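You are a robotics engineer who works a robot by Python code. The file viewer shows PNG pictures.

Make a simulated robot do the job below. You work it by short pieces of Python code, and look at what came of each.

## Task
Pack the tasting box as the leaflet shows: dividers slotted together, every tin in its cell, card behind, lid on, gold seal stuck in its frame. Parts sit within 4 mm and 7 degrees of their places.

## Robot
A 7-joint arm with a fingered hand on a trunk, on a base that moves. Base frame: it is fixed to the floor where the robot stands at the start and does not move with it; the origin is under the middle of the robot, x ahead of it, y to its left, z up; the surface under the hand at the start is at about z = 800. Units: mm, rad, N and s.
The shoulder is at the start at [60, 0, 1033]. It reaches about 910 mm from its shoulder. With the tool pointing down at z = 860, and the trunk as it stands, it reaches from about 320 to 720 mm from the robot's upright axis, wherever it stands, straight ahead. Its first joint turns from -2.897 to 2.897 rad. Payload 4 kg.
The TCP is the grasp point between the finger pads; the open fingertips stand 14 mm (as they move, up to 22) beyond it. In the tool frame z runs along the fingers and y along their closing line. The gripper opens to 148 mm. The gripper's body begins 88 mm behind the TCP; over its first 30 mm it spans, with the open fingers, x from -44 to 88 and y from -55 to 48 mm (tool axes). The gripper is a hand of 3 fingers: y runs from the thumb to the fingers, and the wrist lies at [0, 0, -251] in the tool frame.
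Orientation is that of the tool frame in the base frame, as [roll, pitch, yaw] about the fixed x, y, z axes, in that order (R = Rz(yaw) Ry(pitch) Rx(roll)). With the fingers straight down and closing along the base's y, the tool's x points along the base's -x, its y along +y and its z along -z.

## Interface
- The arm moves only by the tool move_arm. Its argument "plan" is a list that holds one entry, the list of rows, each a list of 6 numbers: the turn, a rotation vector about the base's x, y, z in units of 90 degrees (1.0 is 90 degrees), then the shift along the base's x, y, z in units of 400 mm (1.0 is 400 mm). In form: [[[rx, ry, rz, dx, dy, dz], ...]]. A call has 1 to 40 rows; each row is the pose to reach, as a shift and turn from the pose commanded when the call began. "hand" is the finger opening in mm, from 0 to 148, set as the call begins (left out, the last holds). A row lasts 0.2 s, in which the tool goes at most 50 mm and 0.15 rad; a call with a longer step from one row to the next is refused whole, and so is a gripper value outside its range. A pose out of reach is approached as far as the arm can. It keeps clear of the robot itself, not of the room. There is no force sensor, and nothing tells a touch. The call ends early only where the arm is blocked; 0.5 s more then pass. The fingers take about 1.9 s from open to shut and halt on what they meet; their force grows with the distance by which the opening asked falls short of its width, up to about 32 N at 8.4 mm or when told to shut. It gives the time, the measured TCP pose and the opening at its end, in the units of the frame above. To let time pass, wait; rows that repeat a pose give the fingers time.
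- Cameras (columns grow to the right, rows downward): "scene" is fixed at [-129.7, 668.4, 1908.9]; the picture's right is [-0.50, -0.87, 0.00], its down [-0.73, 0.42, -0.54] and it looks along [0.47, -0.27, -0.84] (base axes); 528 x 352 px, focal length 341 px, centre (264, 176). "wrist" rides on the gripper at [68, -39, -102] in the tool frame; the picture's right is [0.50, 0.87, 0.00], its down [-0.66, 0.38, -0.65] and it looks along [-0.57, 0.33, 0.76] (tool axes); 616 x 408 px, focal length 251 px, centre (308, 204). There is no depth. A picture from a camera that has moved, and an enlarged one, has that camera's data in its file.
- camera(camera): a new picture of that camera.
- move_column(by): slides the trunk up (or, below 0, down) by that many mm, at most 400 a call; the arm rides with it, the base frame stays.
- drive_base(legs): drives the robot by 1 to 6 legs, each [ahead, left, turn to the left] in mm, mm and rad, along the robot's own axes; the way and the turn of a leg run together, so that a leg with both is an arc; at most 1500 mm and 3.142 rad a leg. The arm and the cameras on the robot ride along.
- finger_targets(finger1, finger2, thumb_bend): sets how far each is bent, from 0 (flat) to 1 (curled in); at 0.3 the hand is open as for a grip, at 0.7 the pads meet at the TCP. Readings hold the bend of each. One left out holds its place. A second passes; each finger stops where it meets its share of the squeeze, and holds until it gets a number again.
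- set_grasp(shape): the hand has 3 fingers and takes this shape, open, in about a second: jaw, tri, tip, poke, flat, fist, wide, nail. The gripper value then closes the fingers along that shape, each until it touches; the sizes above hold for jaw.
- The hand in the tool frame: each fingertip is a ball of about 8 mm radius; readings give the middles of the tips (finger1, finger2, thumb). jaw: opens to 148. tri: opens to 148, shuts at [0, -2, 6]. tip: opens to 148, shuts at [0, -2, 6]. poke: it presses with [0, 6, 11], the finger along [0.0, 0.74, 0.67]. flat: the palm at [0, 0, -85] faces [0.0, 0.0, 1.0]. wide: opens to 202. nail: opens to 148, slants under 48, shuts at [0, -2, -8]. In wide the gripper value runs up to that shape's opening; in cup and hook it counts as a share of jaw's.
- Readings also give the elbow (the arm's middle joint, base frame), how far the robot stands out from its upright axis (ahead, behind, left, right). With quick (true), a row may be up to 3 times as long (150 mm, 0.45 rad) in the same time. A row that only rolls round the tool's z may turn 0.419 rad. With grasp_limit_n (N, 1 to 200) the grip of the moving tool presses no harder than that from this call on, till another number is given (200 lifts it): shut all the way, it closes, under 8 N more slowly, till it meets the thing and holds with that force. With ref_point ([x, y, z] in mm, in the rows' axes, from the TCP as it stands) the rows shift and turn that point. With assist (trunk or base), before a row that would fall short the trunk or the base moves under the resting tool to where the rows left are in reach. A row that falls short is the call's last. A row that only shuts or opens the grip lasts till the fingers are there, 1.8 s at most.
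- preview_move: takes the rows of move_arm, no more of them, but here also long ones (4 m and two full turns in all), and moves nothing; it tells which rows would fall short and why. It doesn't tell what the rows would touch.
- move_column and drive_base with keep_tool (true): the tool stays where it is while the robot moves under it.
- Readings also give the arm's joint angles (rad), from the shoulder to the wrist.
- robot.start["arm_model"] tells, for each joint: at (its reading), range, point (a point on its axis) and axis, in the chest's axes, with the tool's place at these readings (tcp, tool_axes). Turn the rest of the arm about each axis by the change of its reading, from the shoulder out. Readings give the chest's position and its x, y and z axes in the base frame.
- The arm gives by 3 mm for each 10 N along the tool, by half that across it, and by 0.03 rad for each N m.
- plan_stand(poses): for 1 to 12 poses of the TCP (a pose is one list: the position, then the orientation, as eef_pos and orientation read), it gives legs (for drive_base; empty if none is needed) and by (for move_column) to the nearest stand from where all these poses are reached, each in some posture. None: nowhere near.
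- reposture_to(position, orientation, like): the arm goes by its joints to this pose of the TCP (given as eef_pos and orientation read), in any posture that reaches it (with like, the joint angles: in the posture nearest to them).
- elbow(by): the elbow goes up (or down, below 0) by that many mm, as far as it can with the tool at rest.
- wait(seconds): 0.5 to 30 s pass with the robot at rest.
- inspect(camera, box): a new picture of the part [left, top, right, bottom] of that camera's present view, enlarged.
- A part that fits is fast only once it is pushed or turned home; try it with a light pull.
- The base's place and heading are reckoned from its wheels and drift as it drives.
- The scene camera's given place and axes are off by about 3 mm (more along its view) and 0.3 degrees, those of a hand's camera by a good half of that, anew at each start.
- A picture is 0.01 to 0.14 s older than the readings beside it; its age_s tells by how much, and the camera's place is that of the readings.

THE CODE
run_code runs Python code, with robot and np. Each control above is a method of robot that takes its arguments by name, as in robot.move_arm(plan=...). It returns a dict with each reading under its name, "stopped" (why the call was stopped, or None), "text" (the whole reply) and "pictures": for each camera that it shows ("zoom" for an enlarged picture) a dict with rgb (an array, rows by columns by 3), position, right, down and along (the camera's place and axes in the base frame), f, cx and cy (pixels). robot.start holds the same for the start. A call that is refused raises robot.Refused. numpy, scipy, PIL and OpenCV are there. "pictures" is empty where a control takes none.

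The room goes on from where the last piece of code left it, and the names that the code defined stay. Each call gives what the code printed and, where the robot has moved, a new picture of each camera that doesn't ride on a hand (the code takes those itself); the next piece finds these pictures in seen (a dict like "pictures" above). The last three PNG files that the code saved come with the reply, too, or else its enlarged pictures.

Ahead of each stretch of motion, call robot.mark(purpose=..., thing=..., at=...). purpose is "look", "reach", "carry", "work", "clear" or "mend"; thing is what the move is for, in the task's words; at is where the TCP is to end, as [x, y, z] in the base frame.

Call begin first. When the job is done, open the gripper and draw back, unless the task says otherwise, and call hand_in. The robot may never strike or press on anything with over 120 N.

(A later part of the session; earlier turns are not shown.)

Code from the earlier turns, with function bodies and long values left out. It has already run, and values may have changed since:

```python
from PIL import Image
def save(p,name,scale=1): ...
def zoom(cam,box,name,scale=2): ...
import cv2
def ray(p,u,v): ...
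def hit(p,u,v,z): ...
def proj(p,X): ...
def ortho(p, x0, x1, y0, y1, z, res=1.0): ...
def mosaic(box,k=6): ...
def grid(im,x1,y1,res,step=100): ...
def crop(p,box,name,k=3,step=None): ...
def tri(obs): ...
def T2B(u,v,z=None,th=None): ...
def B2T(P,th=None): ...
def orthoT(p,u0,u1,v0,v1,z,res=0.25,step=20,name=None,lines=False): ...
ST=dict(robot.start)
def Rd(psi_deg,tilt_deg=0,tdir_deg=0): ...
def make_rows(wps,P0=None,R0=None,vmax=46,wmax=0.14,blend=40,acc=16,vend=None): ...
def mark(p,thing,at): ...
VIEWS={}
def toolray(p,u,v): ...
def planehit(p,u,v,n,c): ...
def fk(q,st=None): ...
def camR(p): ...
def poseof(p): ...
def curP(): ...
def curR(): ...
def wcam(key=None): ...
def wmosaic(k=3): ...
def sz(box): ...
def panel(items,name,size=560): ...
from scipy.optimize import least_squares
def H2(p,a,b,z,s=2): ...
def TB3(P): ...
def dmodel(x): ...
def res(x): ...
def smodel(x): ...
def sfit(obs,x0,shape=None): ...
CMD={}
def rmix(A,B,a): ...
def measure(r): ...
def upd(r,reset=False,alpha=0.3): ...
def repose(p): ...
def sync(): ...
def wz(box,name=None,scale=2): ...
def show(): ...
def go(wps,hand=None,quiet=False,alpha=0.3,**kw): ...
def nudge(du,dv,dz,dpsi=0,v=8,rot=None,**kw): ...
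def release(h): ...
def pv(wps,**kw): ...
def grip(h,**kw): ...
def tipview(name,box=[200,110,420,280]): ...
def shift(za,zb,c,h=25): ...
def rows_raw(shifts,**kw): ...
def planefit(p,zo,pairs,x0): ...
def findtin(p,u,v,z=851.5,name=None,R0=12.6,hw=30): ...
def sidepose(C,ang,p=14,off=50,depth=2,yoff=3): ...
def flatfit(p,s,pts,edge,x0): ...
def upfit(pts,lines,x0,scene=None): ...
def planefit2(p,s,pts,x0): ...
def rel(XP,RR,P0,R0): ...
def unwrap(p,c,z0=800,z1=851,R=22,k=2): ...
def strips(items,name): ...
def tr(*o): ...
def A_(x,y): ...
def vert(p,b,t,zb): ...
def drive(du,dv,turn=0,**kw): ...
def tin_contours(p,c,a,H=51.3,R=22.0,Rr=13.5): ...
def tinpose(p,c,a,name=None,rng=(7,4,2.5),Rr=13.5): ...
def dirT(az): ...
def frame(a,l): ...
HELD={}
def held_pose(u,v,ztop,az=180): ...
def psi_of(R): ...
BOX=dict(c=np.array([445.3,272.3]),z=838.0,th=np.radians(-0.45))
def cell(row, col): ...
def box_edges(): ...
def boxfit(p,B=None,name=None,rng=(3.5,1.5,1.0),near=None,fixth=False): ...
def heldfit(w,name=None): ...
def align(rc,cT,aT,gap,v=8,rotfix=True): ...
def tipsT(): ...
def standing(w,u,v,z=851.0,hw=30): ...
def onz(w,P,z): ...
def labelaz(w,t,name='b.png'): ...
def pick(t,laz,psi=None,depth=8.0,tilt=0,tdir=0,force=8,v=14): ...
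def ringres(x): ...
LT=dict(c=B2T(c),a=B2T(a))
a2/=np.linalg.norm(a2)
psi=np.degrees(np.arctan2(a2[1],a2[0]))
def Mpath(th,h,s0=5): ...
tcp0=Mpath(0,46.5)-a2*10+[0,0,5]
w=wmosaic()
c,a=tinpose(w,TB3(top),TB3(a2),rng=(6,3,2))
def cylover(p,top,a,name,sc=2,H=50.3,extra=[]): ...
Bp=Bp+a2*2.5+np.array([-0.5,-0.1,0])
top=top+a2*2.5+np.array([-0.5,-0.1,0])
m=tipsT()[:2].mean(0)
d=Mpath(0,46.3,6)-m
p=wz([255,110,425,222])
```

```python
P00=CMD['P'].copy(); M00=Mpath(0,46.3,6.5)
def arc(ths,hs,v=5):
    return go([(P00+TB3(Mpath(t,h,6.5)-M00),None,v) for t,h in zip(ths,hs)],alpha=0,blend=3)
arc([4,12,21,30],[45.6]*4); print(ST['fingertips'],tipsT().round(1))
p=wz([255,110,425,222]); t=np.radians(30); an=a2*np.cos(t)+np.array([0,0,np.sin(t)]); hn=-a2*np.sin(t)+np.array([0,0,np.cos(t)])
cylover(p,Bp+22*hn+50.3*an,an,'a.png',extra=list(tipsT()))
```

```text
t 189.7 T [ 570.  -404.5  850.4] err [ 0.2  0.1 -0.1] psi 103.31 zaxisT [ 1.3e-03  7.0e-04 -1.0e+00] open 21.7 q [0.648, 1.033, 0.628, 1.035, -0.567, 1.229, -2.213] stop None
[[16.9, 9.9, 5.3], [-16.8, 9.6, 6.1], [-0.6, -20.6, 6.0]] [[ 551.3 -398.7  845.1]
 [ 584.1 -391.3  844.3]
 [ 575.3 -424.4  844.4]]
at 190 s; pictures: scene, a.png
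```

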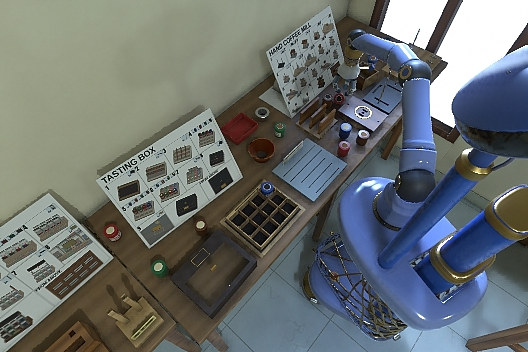

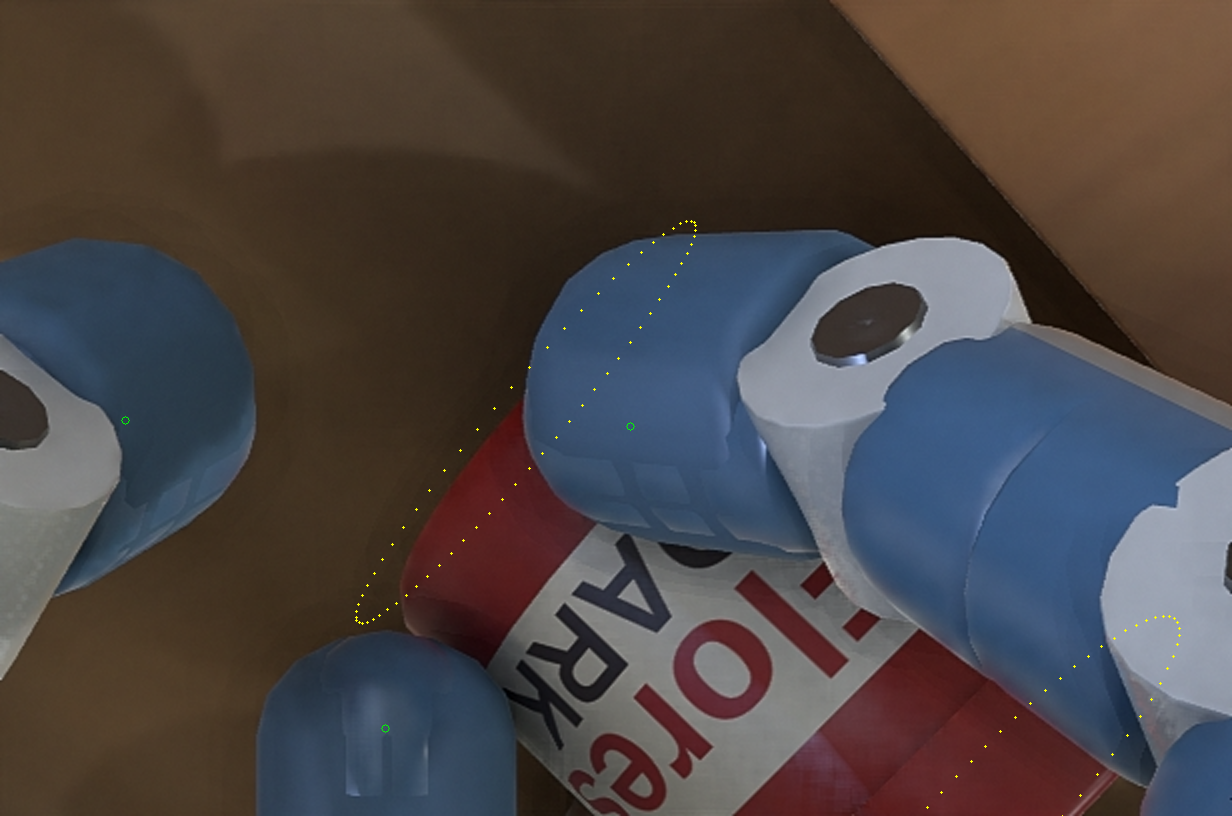

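```python
arc([36,45,55,65,74,80],[44.8,44.6,44.8,45.5,47,50]); print(ST['fingertips'],tipsT().round(1))
w=wmosaic(); save(w,'a.png',1); zoom('scene',[315,70,375,110],'b.png',1)
```

```text
t 191.7 T [ 576.6 -436.2  829.1] err [-0.9 -0.3 -1.3] psi 103.24 zaxisT [ 1.2e-03  8.0e-04 -1.0e+00] open 23.0 q [0.616, 1.157, 0.609, 0.826, -0.579, 1.288, -2.293] stop None
[[16.9, 9.9, 5.3], [-16.8, 9.6, 6.1], [-0.6, -20.6, 6.0]] [[ 557.9 -430.4  823.8]
 [ 590.8 -423.   823.1]
 [ 581.9 -456.1  823.1]]
at 192 s; pictures: scene, a.png, b.png
```

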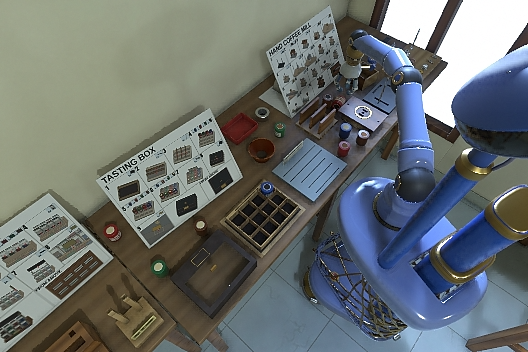

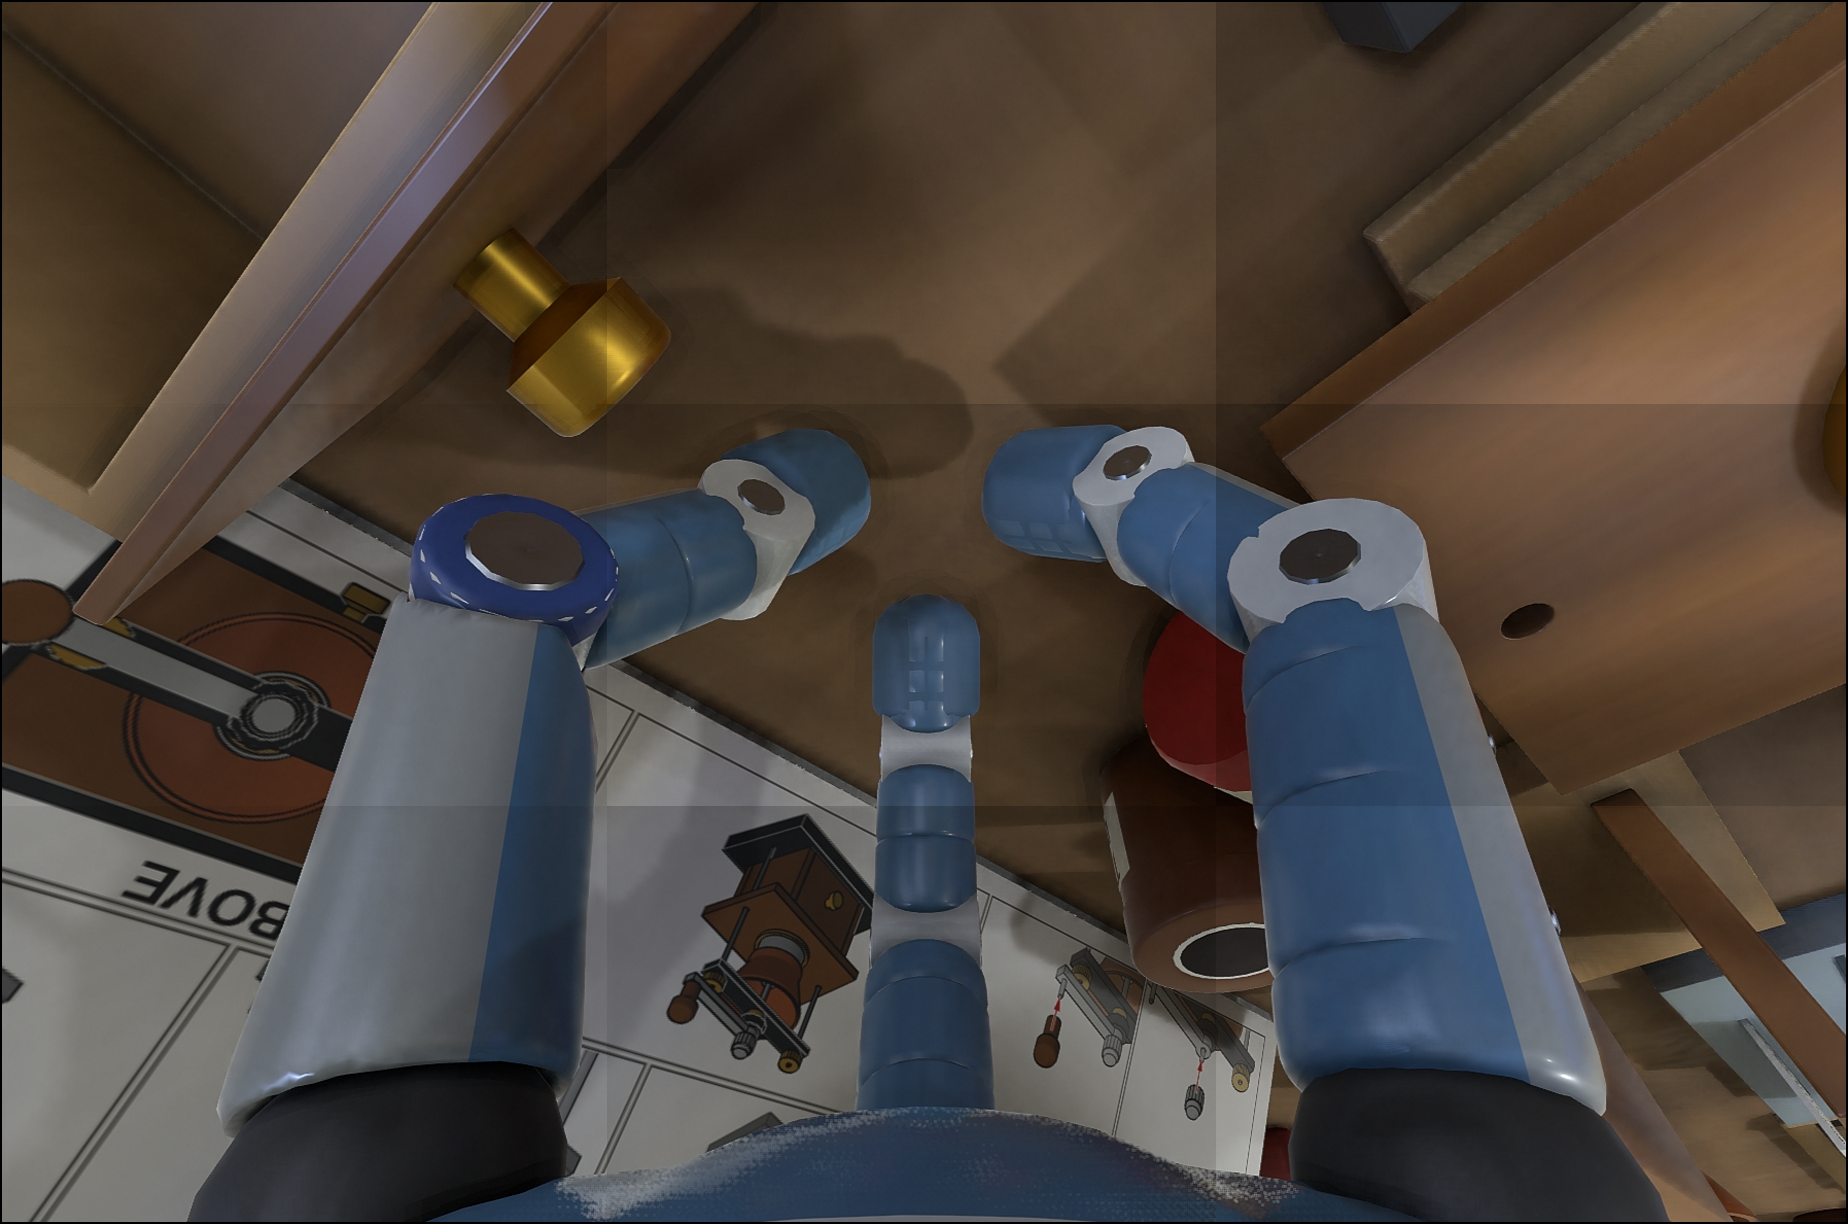

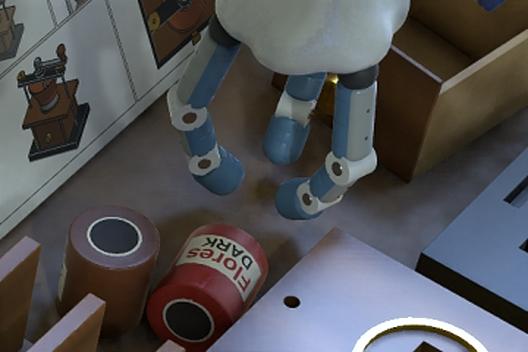

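```python
tcp0=Mpath(0,46.5,9)-a2*10+[0,0,5.7]
go([(CMD['P']+[0,0,30],None,16),(TB3(tcp0+[0,0,13]),Rd(psi),16)],blend=25)
p=wz([255,110,425,222]); cylover(p,top,a2,'a.png',extra=list(tipsT())); print(ST['fingertips'],tipsT().round(1))
s=sz([315,80,365,115]); cylover(s,top,a2,'b.png')
```

```text
t 193.2 T [ 564.9 -380.6  866.4] err [0.4 0.6 0.9] psi 103.27 zaxisT [ 0.0014 -0.0056 -1.    ] open 23.0 q [0.674, 0.956, 0.67, 1.161, -0.579, 1.203, -2.149] stop None
[[16.9, 9.9, 5.3], [-16.8, 9.6, 6.1], [-0.6, -20.6, 6.0]] [[ 546.2 -374.9  861.1]
 [ 579.1 -367.5  860.3]
 [ 570.2 -400.6  860.6]]
at 193 s; pictures: scene, a.png, b.png
```

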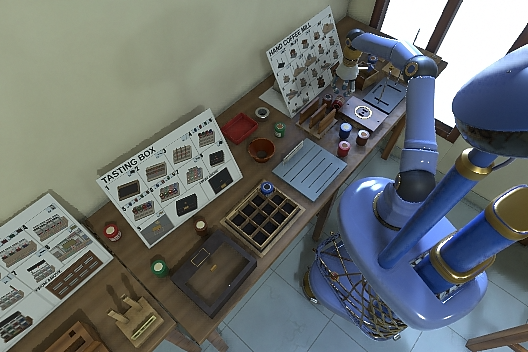

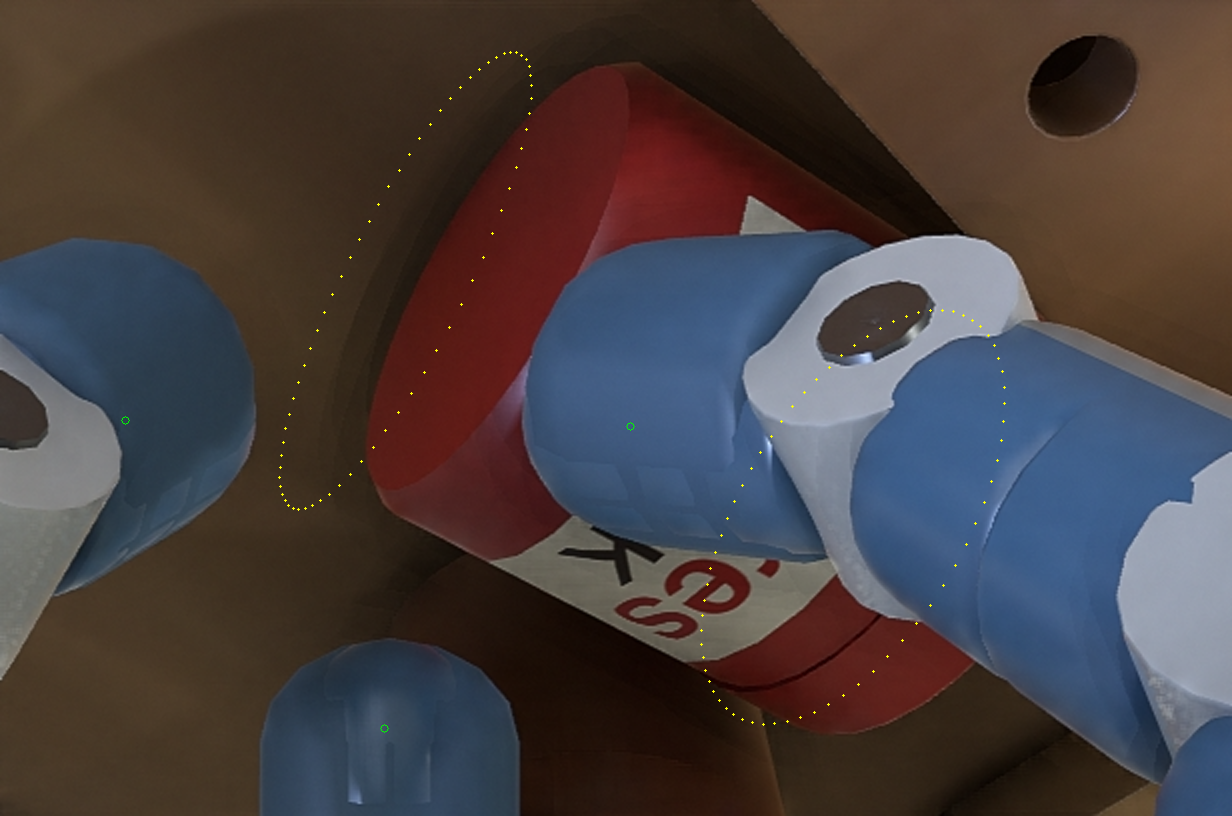

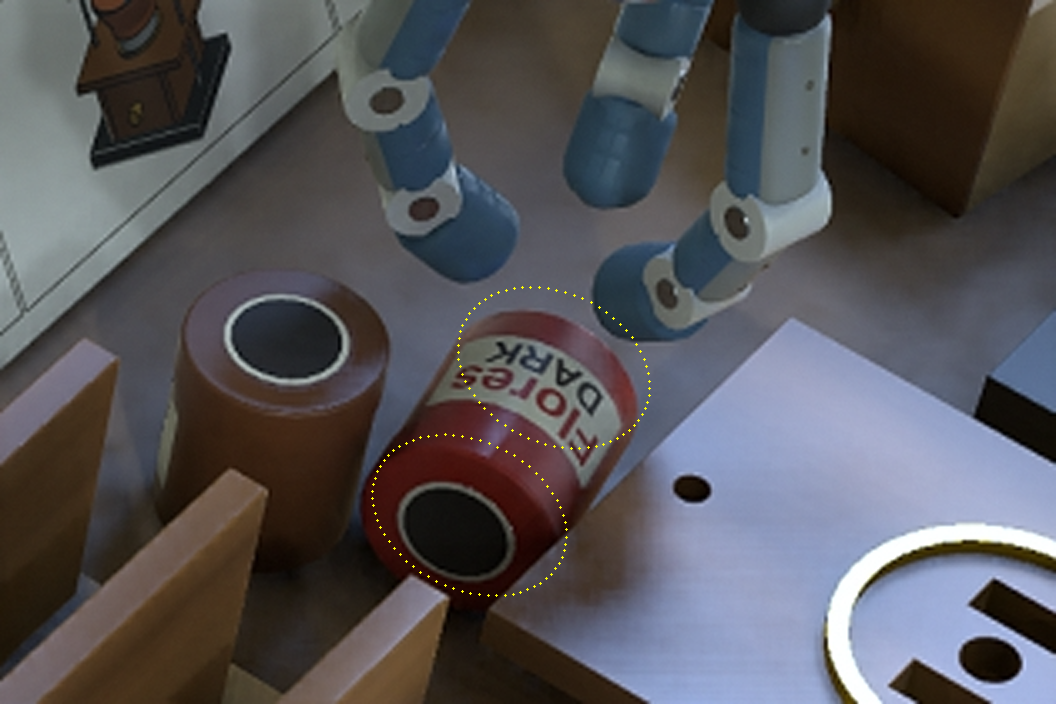

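```python
face=np.array([(612,68),(628,100),(613,190),(560,322),(500,410),(430,475),(388,490)])/2; sides=np.array([(650,68),(760,140),(900,235),(400,514),(490,560),(700,668)])/2
o=B2T(np.array(p['position']))
def rT(q):
    d=H2(p,q[0],q[1],800,1)-o; return d/np.linalg.norm(d)
def f(x):
    b=np.array([x[0],x[1],x[3]]); a=np.array([np.cos(x[2]),np.sin(x[2]),0]); r=[]
    for q in face: d=rT(q); Q=o+d*((b-o)@a/(d@a)); r.append(np.linalg.norm(Q-b)-x[4])
    for q in sides: n=np.cross(rT(q),a); n/=np.linalg.norm(n); r.append(abs((b-o)@n)-22)
    return r+[(x[3]-822.5)*0.5]
r=least_squares(f,[561,-373,np.radians(105),822.5,21]); print(r.x,np.degrees(r.x[2]),np.round(r.fun,2))
a2=np.array([np.cos(r.x[2]),np.sin(r.x[2]),0]); Bp=np.array([r.x[0],r.x[1],800.5]); top=Bp+a2*50.3+[0,0,22]; cylover(p,top,a2,'a.png',extra=list(tipsT()))
```

```text
[ 558.42077763 -373.95999245    1.77422354  822.67209571   20.42487693] 101.65552103139083 [ 0.33 -0.26 -0.59  0.63  0.24 -0.45  0.11  0.26  0.14 -0.26 -0.04 -0.
  0.12  0.09]
at 193 s; pictures: a.png
```

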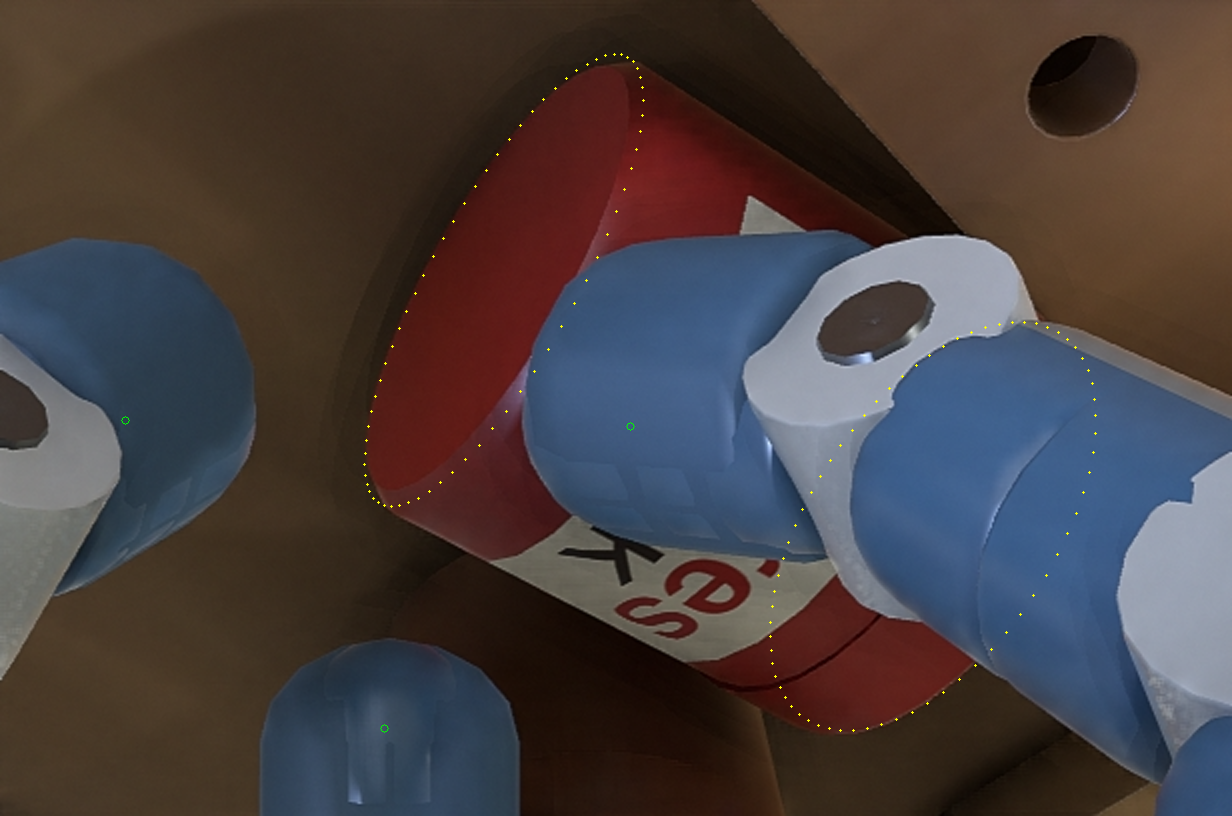

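```python
psi=np.degrees(np.arctan2(a2[1],a2[0]))
m=tipsT()[:2].mean(0); off=CMD['P']-TB3(m)+TB3(np.array([-0.3,0,0]))
def arc(ths,hs,v=6,pre=[]):
    return go(pre+[(off+TB3(Mpath(t,h,9)),Rd(psi),v) for t,h in zip(ths,hs)],alpha=0,blend=2)
arc([0,5,15,25,35,45,53],[43.8,43.4,43.2,42.8,42.3,41.8,41.5],pre=[(off+TB3(Mpath(0,52,9)),Rd(psi),9)]); print(ST['fingertips'],tipsT().round(1))
p=wz([215,110,465,275]); t=np.radians(53); an=a2*np.cos(t)+np.array([0,0,np.sin(t)]); hn=-a2*np.sin(t)+np.array([0,0,np.cos(t)])
cylover(p,Bp+22*hn+50.3*an,an,'a.png',extra=list(tipsT())); s=sz([315,75,365,110]); cylover(s,Bp+22*hn+50.3*an,an,'b.png')
```

```text
t 195.5 T [ 565.3 -407.5  842. ] err [ 0.3 -0.2 -1.1] psi 101.41 zaxisT [ 8.0e-04 -2.4e-03 -1.0e+00] open 22.1 q [0.667, 1.042, 0.641, 1.056, -0.588, 1.208, -2.176] stop None
[[15.5, 9.5, 5.5], [-16.0, 10.2, 6.0], [-0.6, -20.6, 6.0]] [[ 548.2 -401.2  836.5]
 [ 578.9 -394.3  836. ]
 [ 569.9 -427.6  836. ]]
at 195 s; pictures: scene, a.png, b.png
```

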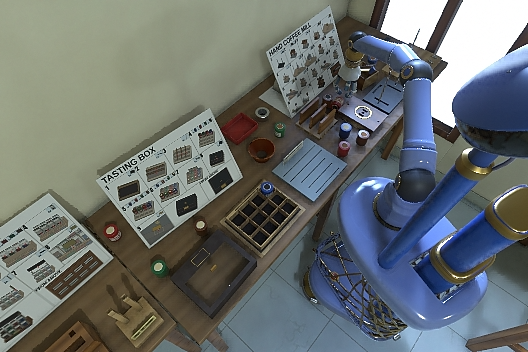

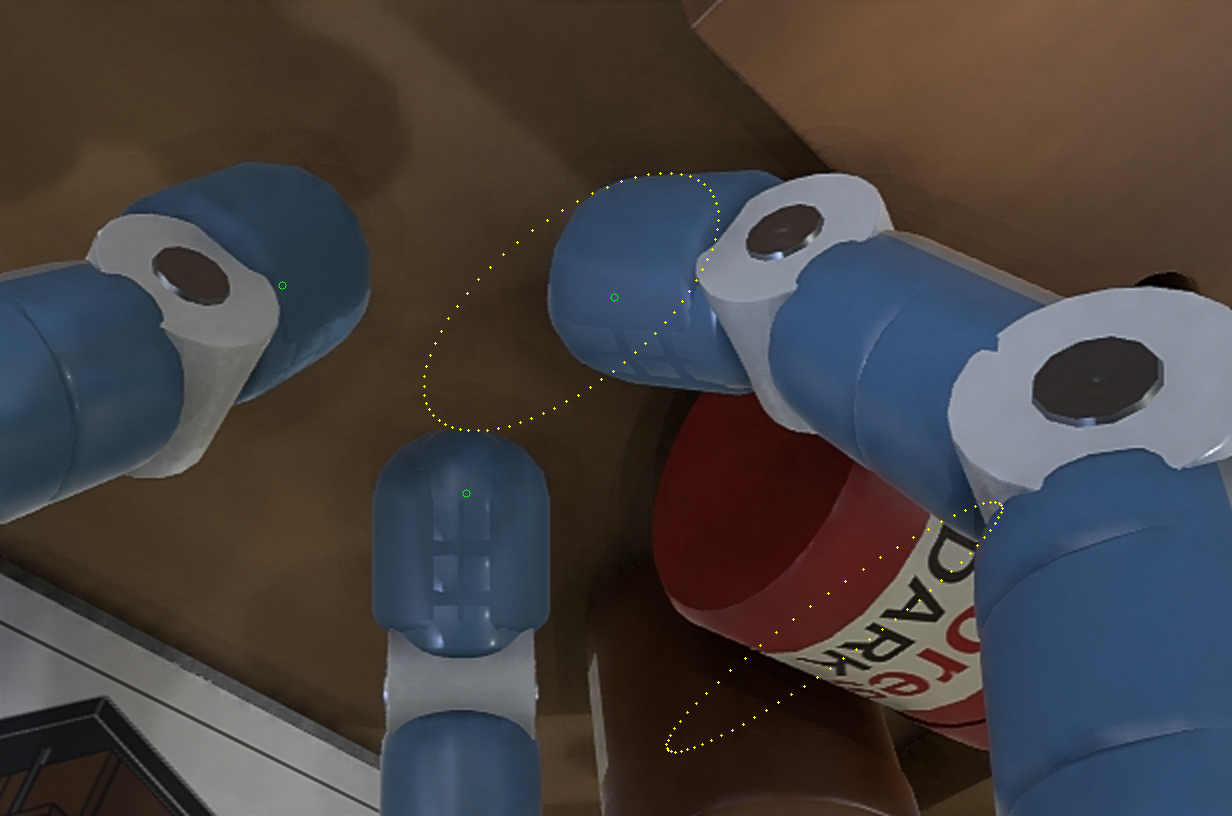

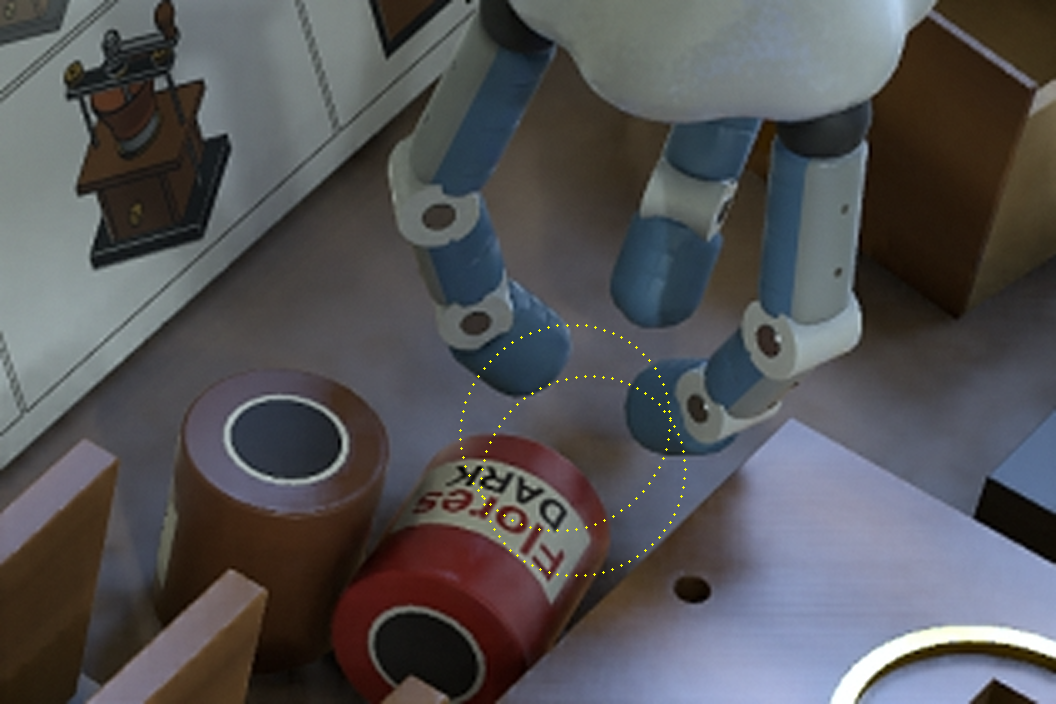

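```python
mark('reach','dark brown tin',T2B(597,-322,843))
go([(CMD['P']+T2B(2,5,40),None,20),(T2B(596,-324,886),Rd(75),24)],hand=56,blend=30)
w=wmosaic(); save(w,'a.png',1); VIEWS['dbr1']=w; t=standing(w,597,-322); labelaz(w,t)
orthoT(w,480,680,-420,-220,835,0.25,20,'c.png')
```

```text
t 197.4 T [ 596.4 -323.3  885.4] err [ 0.5  0.9 -0.8] psi 74.75 zaxisT [-0.003  -0.0037 -1.    ] open 56.7 q [0.522, 0.888, 0.571, 1.178, -0.473, 1.204, -1.59] stop None
tin at [ 596.56 -321.3   852.62] score 0.96
label edges: rise -169.75 64 -> centre -108.75 | fall -141.75 -32 -> centre -202.75
at 197 s; pictures: scene, a.png, b.png, c.png
```

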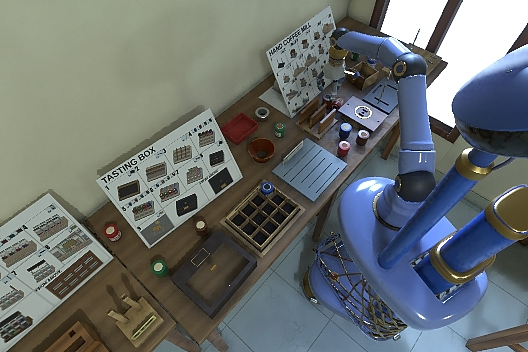

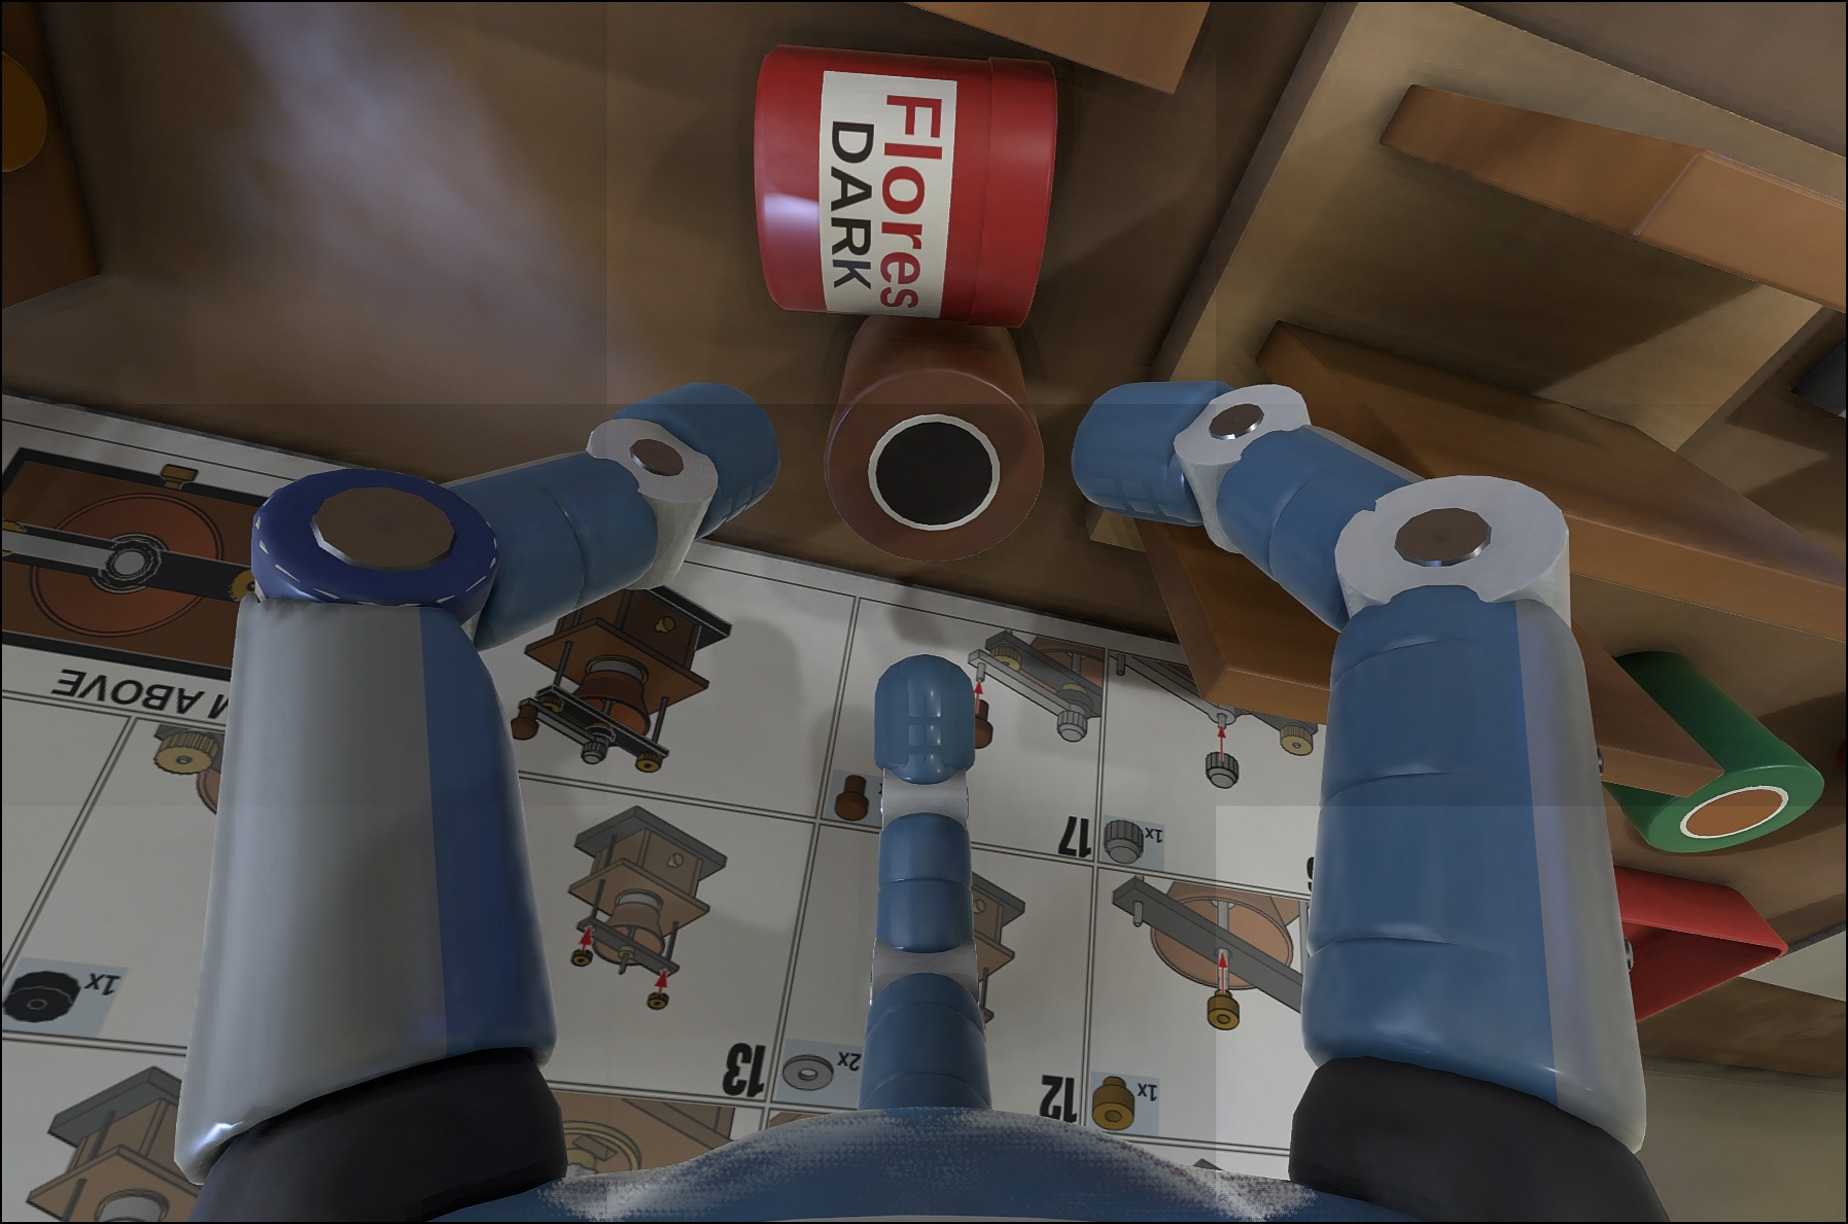

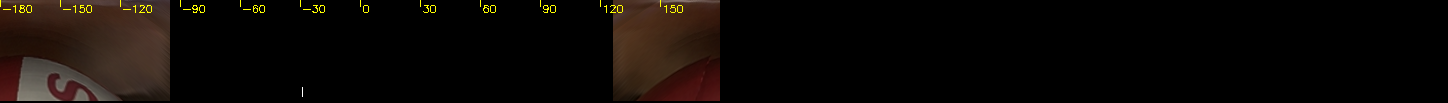

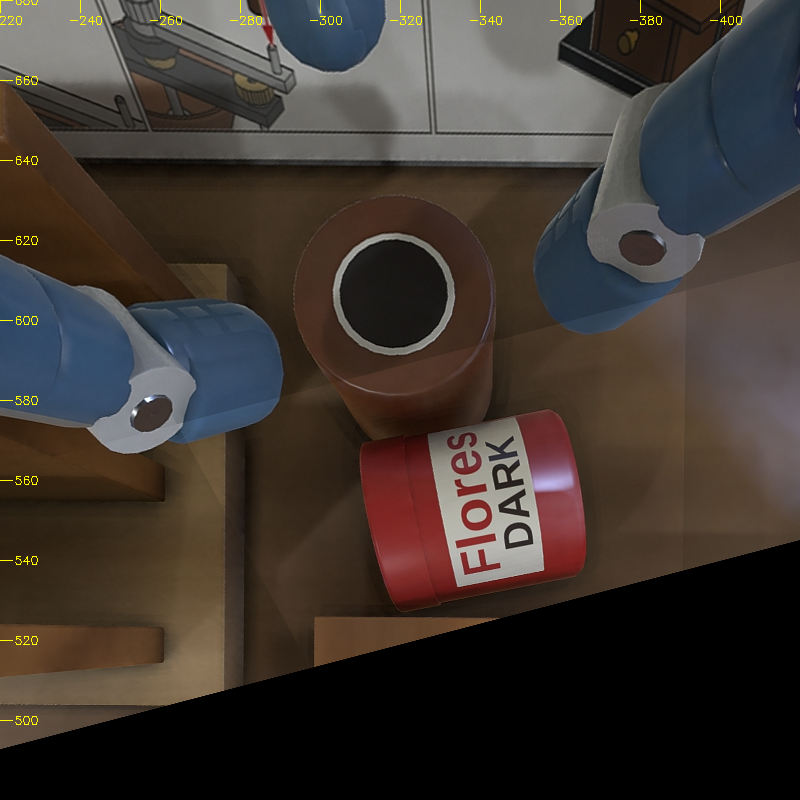

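```python
f=findtin(s,600,-322,851.0); print(f); labelaz(s,np.array([f[0],f[1],851.0]),'c.png')
t=onz(VIEWS['dbr1'],t,851.6)
w=pick(t,-4,psi=79,depth=14.5,force=20); VIEWS['dbr2']=w
def tinimg(w): return standing(w,*B2T(curP()+curR().apply(HELD['c'])))
mark('carry','dark brown tin',T2B(*cell(0,0),852))
go([(CMD['P']+[0,0,32],None,12)],acc=8)
w2=wz([150,60,470,290]); c=tinimg(w2); print(curR().inv().apply(TB3(c)-curP()),ST['fingertips'],ST['opening'])
Image.fromarray(np.hstack([w['rgb'],w2['rgb']]).astype(np.uint8)).save('a.png')
```

```text
[ 600.01883216 -321.96969226   13.40500318    0.9371196 ]
label edges: rise 81.25 70 -> centre 142.25 | fall 118.25 -31 -> centre 57.25
t 198.6 T [ 598.8 -322.   841.6] err [ 1.5 -0.6 -0. ] psi 78.95 zaxisT [-4.e-04  3.e-03 -1.e+00] open 56.7 q [0.52, 0.953, 0.564, 1.204, -0.501, 1.122, -1.641] stop None
opening 43.4 tips [[23.7, 14.0, 5.2], [-23.0, 12.6, 5.4], [0.2, -27.4, 5.1]] stop None
tin at [ 596.32 -322.95  854.04] score 0.96
{'c': array([  2.208,  -1.195, -12.453]), 'a': array([ 0.001,  0.003, -1.   ]), 'l': array([-0.992,  0.123, -0.   ])}
t 201.3 T [ 599.  -321.2  873.8] err [1.2 0.7 0.2] psi 78.93 zaxisT [ 0.002   0.0031 -1.    ] open 43.4 q [0.524, 0.908, 0.578, 1.183, -0.48, 1.183, -1.653] stop None
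tin at [ 596.55 -322.01  886.29] score 0.96
[  2.25270374  -1.22063085 -12.5331604 ] [[23.7, 14.0, 5.2], [-23.0, 12.6, 5.4], [0.2, -27.4, 5.1]] 43.4
at 201 s; pictures: scene, c.png, a.png
```

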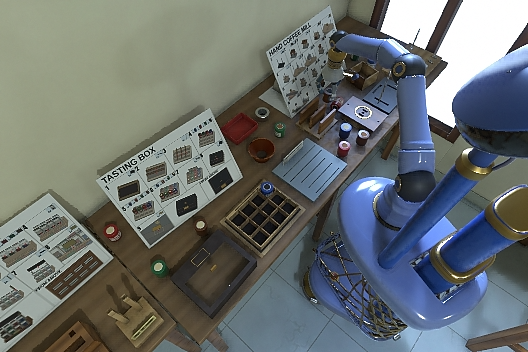

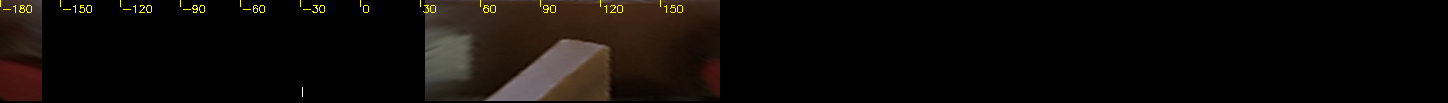

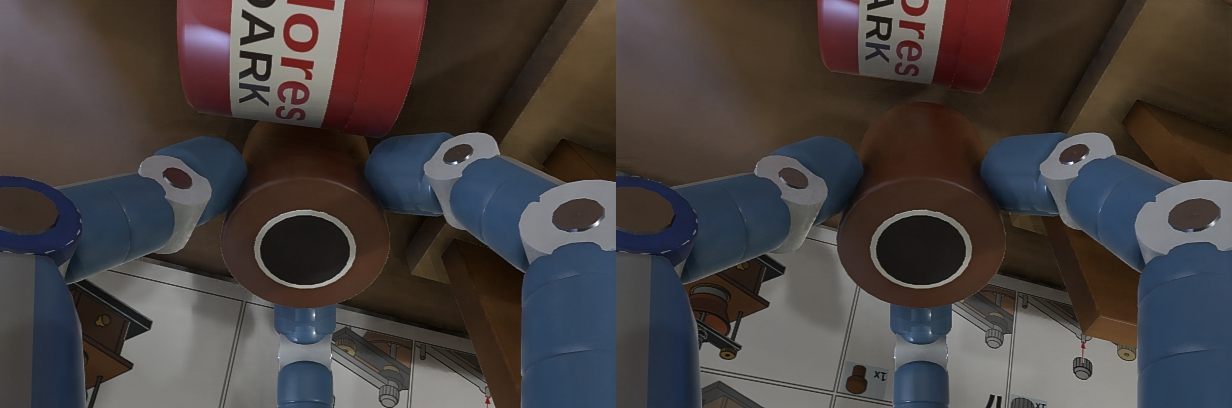

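```python
def fixc(zt):
    cam=np.array([68,-39,-102.]); HELD['c']=cam+(HELD['c']-cam)*(zt-cam[2])/(HELD['c'][2]-cam[2])
fixc(-10.5); HELD['l']=curR().inv().apply(dirT(-5)); print(HELD)
BOX.update(c=np.array([447.0,272.5]),z=838.0,th=np.radians(-0.25))
P,R=held_pose(*cell(0,0),838+50.3+12); print(B2T(P),psi_of(R))
wps=[(CMD['P']+[0,0,68],Rd(70),22),(T2B(540,-50,942),Rd(0),30),(T2B(503,300,925),Rd(-85),30),(P,R,18)]
r=pv(wps,acc=8)
if 'every row' in r['text']:
    go(wps,acc=8,blend=[25,80,40]); w=wmosaic(); BOX.update(boxfit(w,name='a.png',near=cell(0,0))); print('cell',cell(0,0)); cT,aT=heldfit(w); print(HELD)
```

```text
{'c': array([  0.7730292 ,  -0.37079516, -10.5       ]), 'a': array([ 6.14213847e-04,  2.76689388e-03, -9.99995984e-01]), 'l': array([-0.99438649,  0.10579519,  0.00169857])}
[497.17643867 347.93677716 889.80059332] -96.07333975538471
31 rows; every row is in reach
fingertips at the last pose, as now bent (base frame): [[384.0, 482.0, 885.0], [338.0, 473.0, 885.0], [351.0, 517.0, 885.0]]
t 208.1 T [496.9 346.5 889.4] err [-0.4 -1.9 -0.5] psi -96.04 zaxisT [ 0.0014  0.0014 -1.    ] open 43.2 q [-0.939, 0.688, 0.218, 1.422, -0.161, 1.045, 2.534] stop None
box [449.41 273.05 838.3 ] deg -0.32 n 178 (u,v edges 102 76 ) res 0.24
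cell [500.47949656 348.74502281]
tin top [498.5 347.3 901.1] axis [0.006 0.012 1.   ] bottom [498.2 346.7 850.8] res 0.29
{'c': array([  1.55150177,  -1.04808855, -11.71269529]), 'a': array([ 0.00628235, -0.01465511, -0.99987287]), 'l': array([-0.99438649,  0.10579519,  0.00169857])}
at 208 s; pictures: scene, a.png
```

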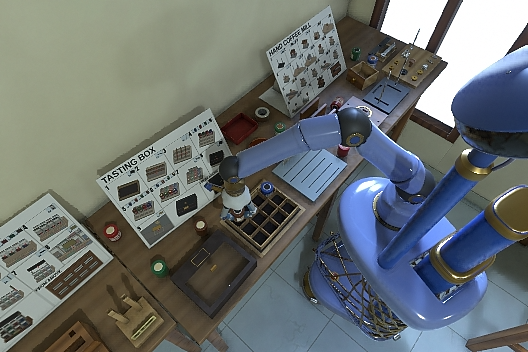

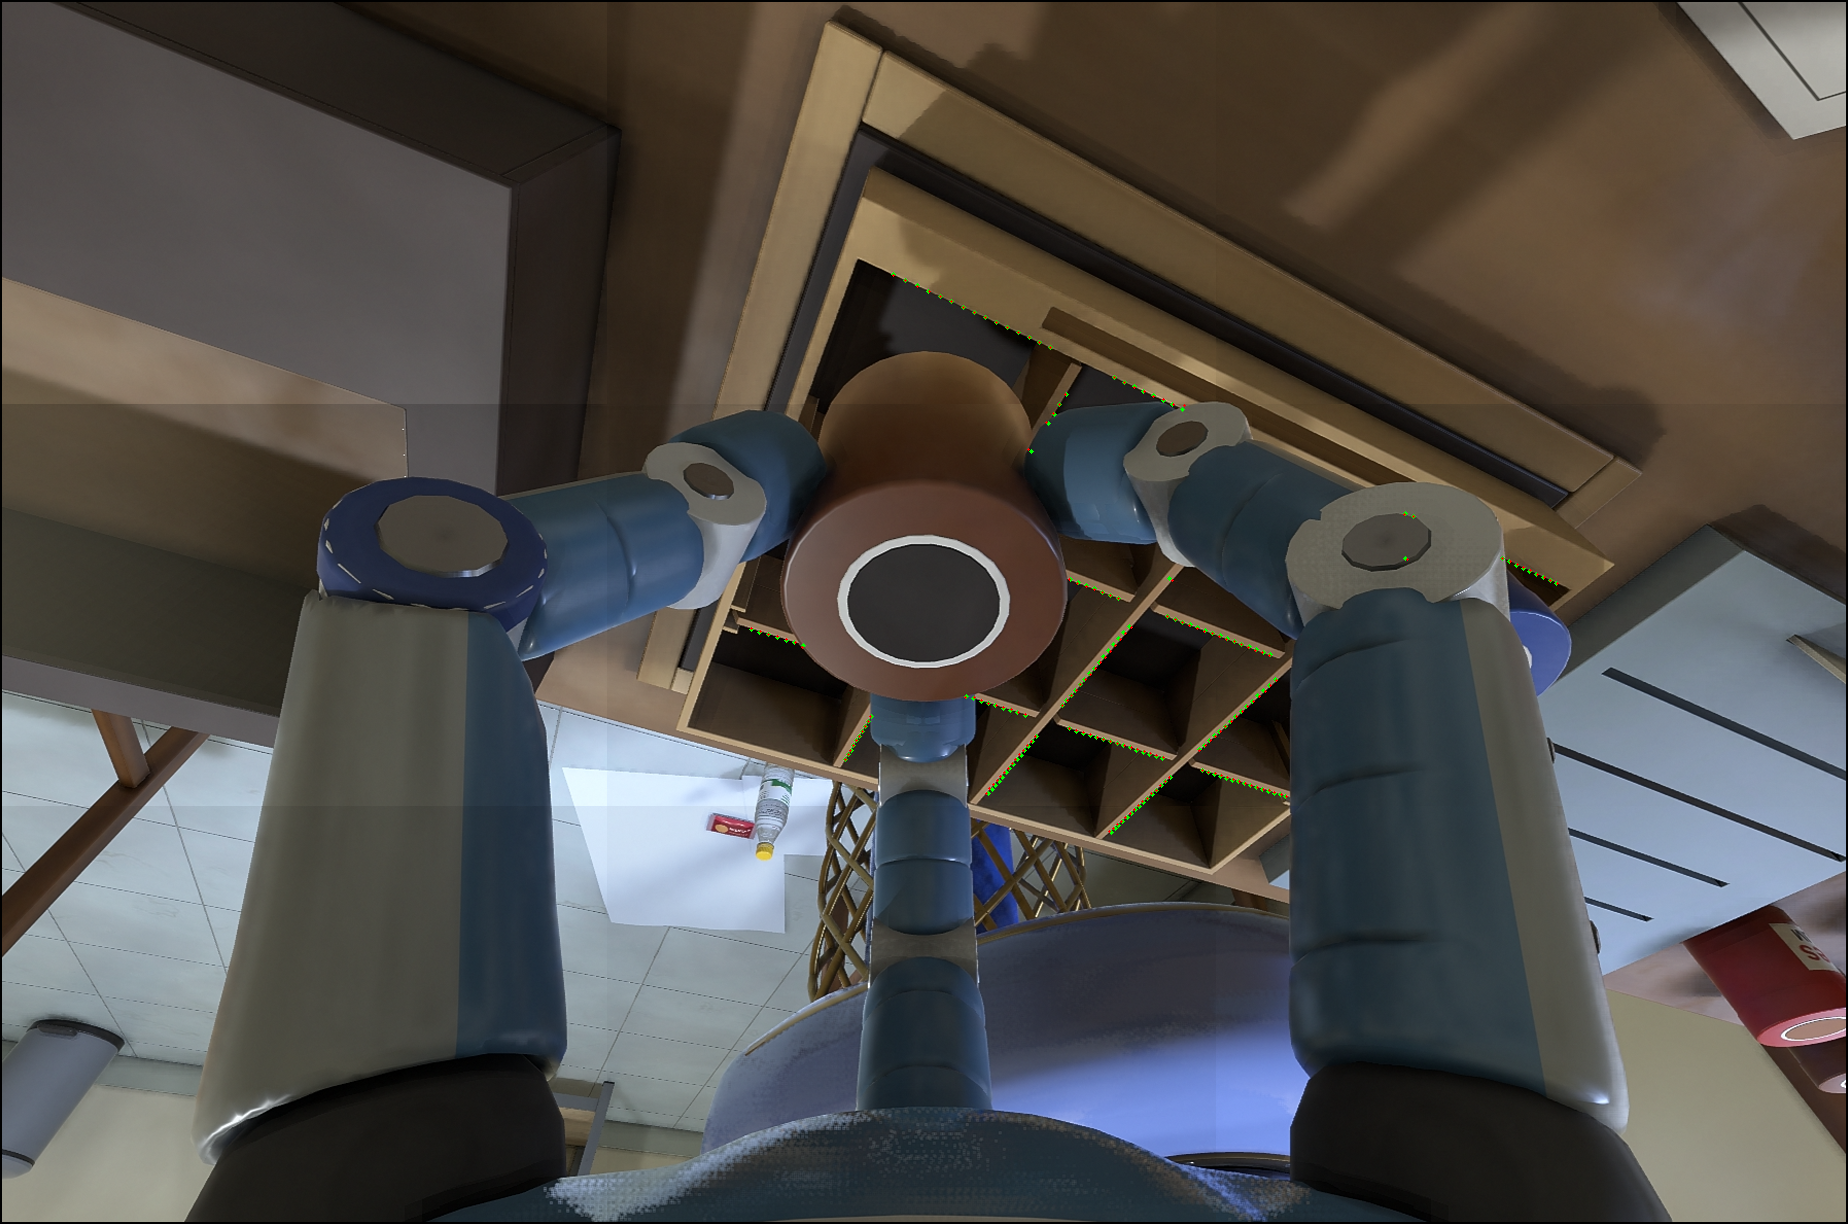

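```python
print('bottle',H2(w,770,820,30,1),'wrapper',H2(w,730,826,10,1),'table leg',H2(w,110,712,0,1))
def insert(rc,cT,aT,ballz=9.8,rel=52):
    P,R=align(rc,cT,aT,4.5,rotfix=False); dz_now=(P-CMD['P'])[2]
    low=tipsT()[:,2].min()+dz_now; drop=min(low-(BOX['z']+ballz),4.5+BOX['z']-807.3); print('descend',round(drop,1),'bottom above floor',round(BOX['z']+4.5-drop-807.3,1))
    go([(P,R,6),(P-[0,0,drop],R,9)],alpha=0,blend=2); release(rel)
insert((0,0),cT,aT)
w=wz([150,60,470,290],'a.png',1); print(standing(w,*cell(0,0),857))
```

```text
bottle [-877.96  110.96   30.  ] wrapper [-967.78  182.02   10.  ] table leg [-1092.86  1390.77     0.  ]
descend 27.8 bottom above floor 7.7
t 209.6 T [498.9 347.6 853.2] err [-0.2 -1.7 -0.8] psi -96.02 zaxisT [ 0.0031  0.0039 -1.    ] open 43.4 q [-0.948, 0.745, 0.204, 1.438, -0.168, 0.97, 2.538] stop None
tin at [500.62 348.96 857.98] score 0.98
[500.61966111 348.95921613 857.97744293]
at 211 s; pictures: scene, a.png
```

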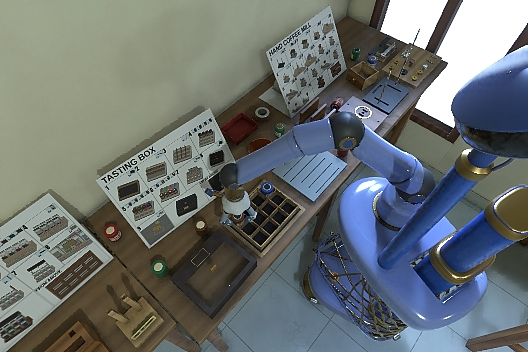

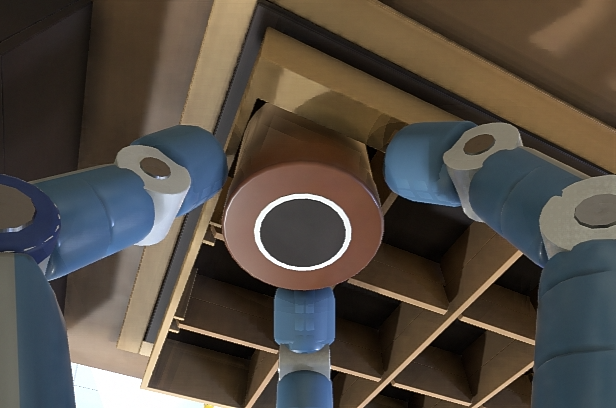

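```python
mark('clear','dark brown tin',T2B(500,330,900))
go([(CMD['P']+[0,0,26],None,20),(CMD['P']+T2B(0,-25,55),None,30)],blend=20,vend=20,quiet=True)
mark('mend','dark red tin',T2B(558,-352,880))
wps=[(T2B(520,100,930),Rd(-90),46),(T2B(552,-320,930),Rd(-82),46),(T2B(560,-356,884),Rd(-80),24)]
go(wps,hand=90,blend=[60,35])
w=wmosaic(); save(w,'a.png',1); VIEWS['dr5']=w; print(ST['fingertips'],ST['bend'],tipsT().round(1))
c,a=tinpose(w,T2B(549,-311.5,822.5),dirT(100),rng=(9,4,2)); print(B2T(c),B2T(a),tinpose.res)
s=sz([305,75,365,115]); cylover(s,np.array([549,-311.5,822.5]),B2T(dirT(100)),'b.png')
```

```text
t 216.5 T [ 560.2 -355.3  884.2] err [0.2 0.9 0.2] psi -80.03 zaxisT [-0.0023 -0.0021 -1.    ] open 89.8 q [0.323, 0.773, 0.038, 1.267, -0.03, 1.101, 0.785] stop None
[[46.3, 25.7, 6.2], [-45.5, 25.9, 5.6], [0.1, -51.9, 6.7]] [0.46, 0.46, 0.46] [[ 610.2 -372.6  877.9]
 [ 519.8 -388.7  878.7]
 [ 551.3 -304.2  877.4]]
[ 551.71170601 -312.06520447  825.33536134] [-0.20801405  0.97747824 -0.0355871 ] 0.2417898235032619
at 216 s; pictures: scene, a.png, b.png
```

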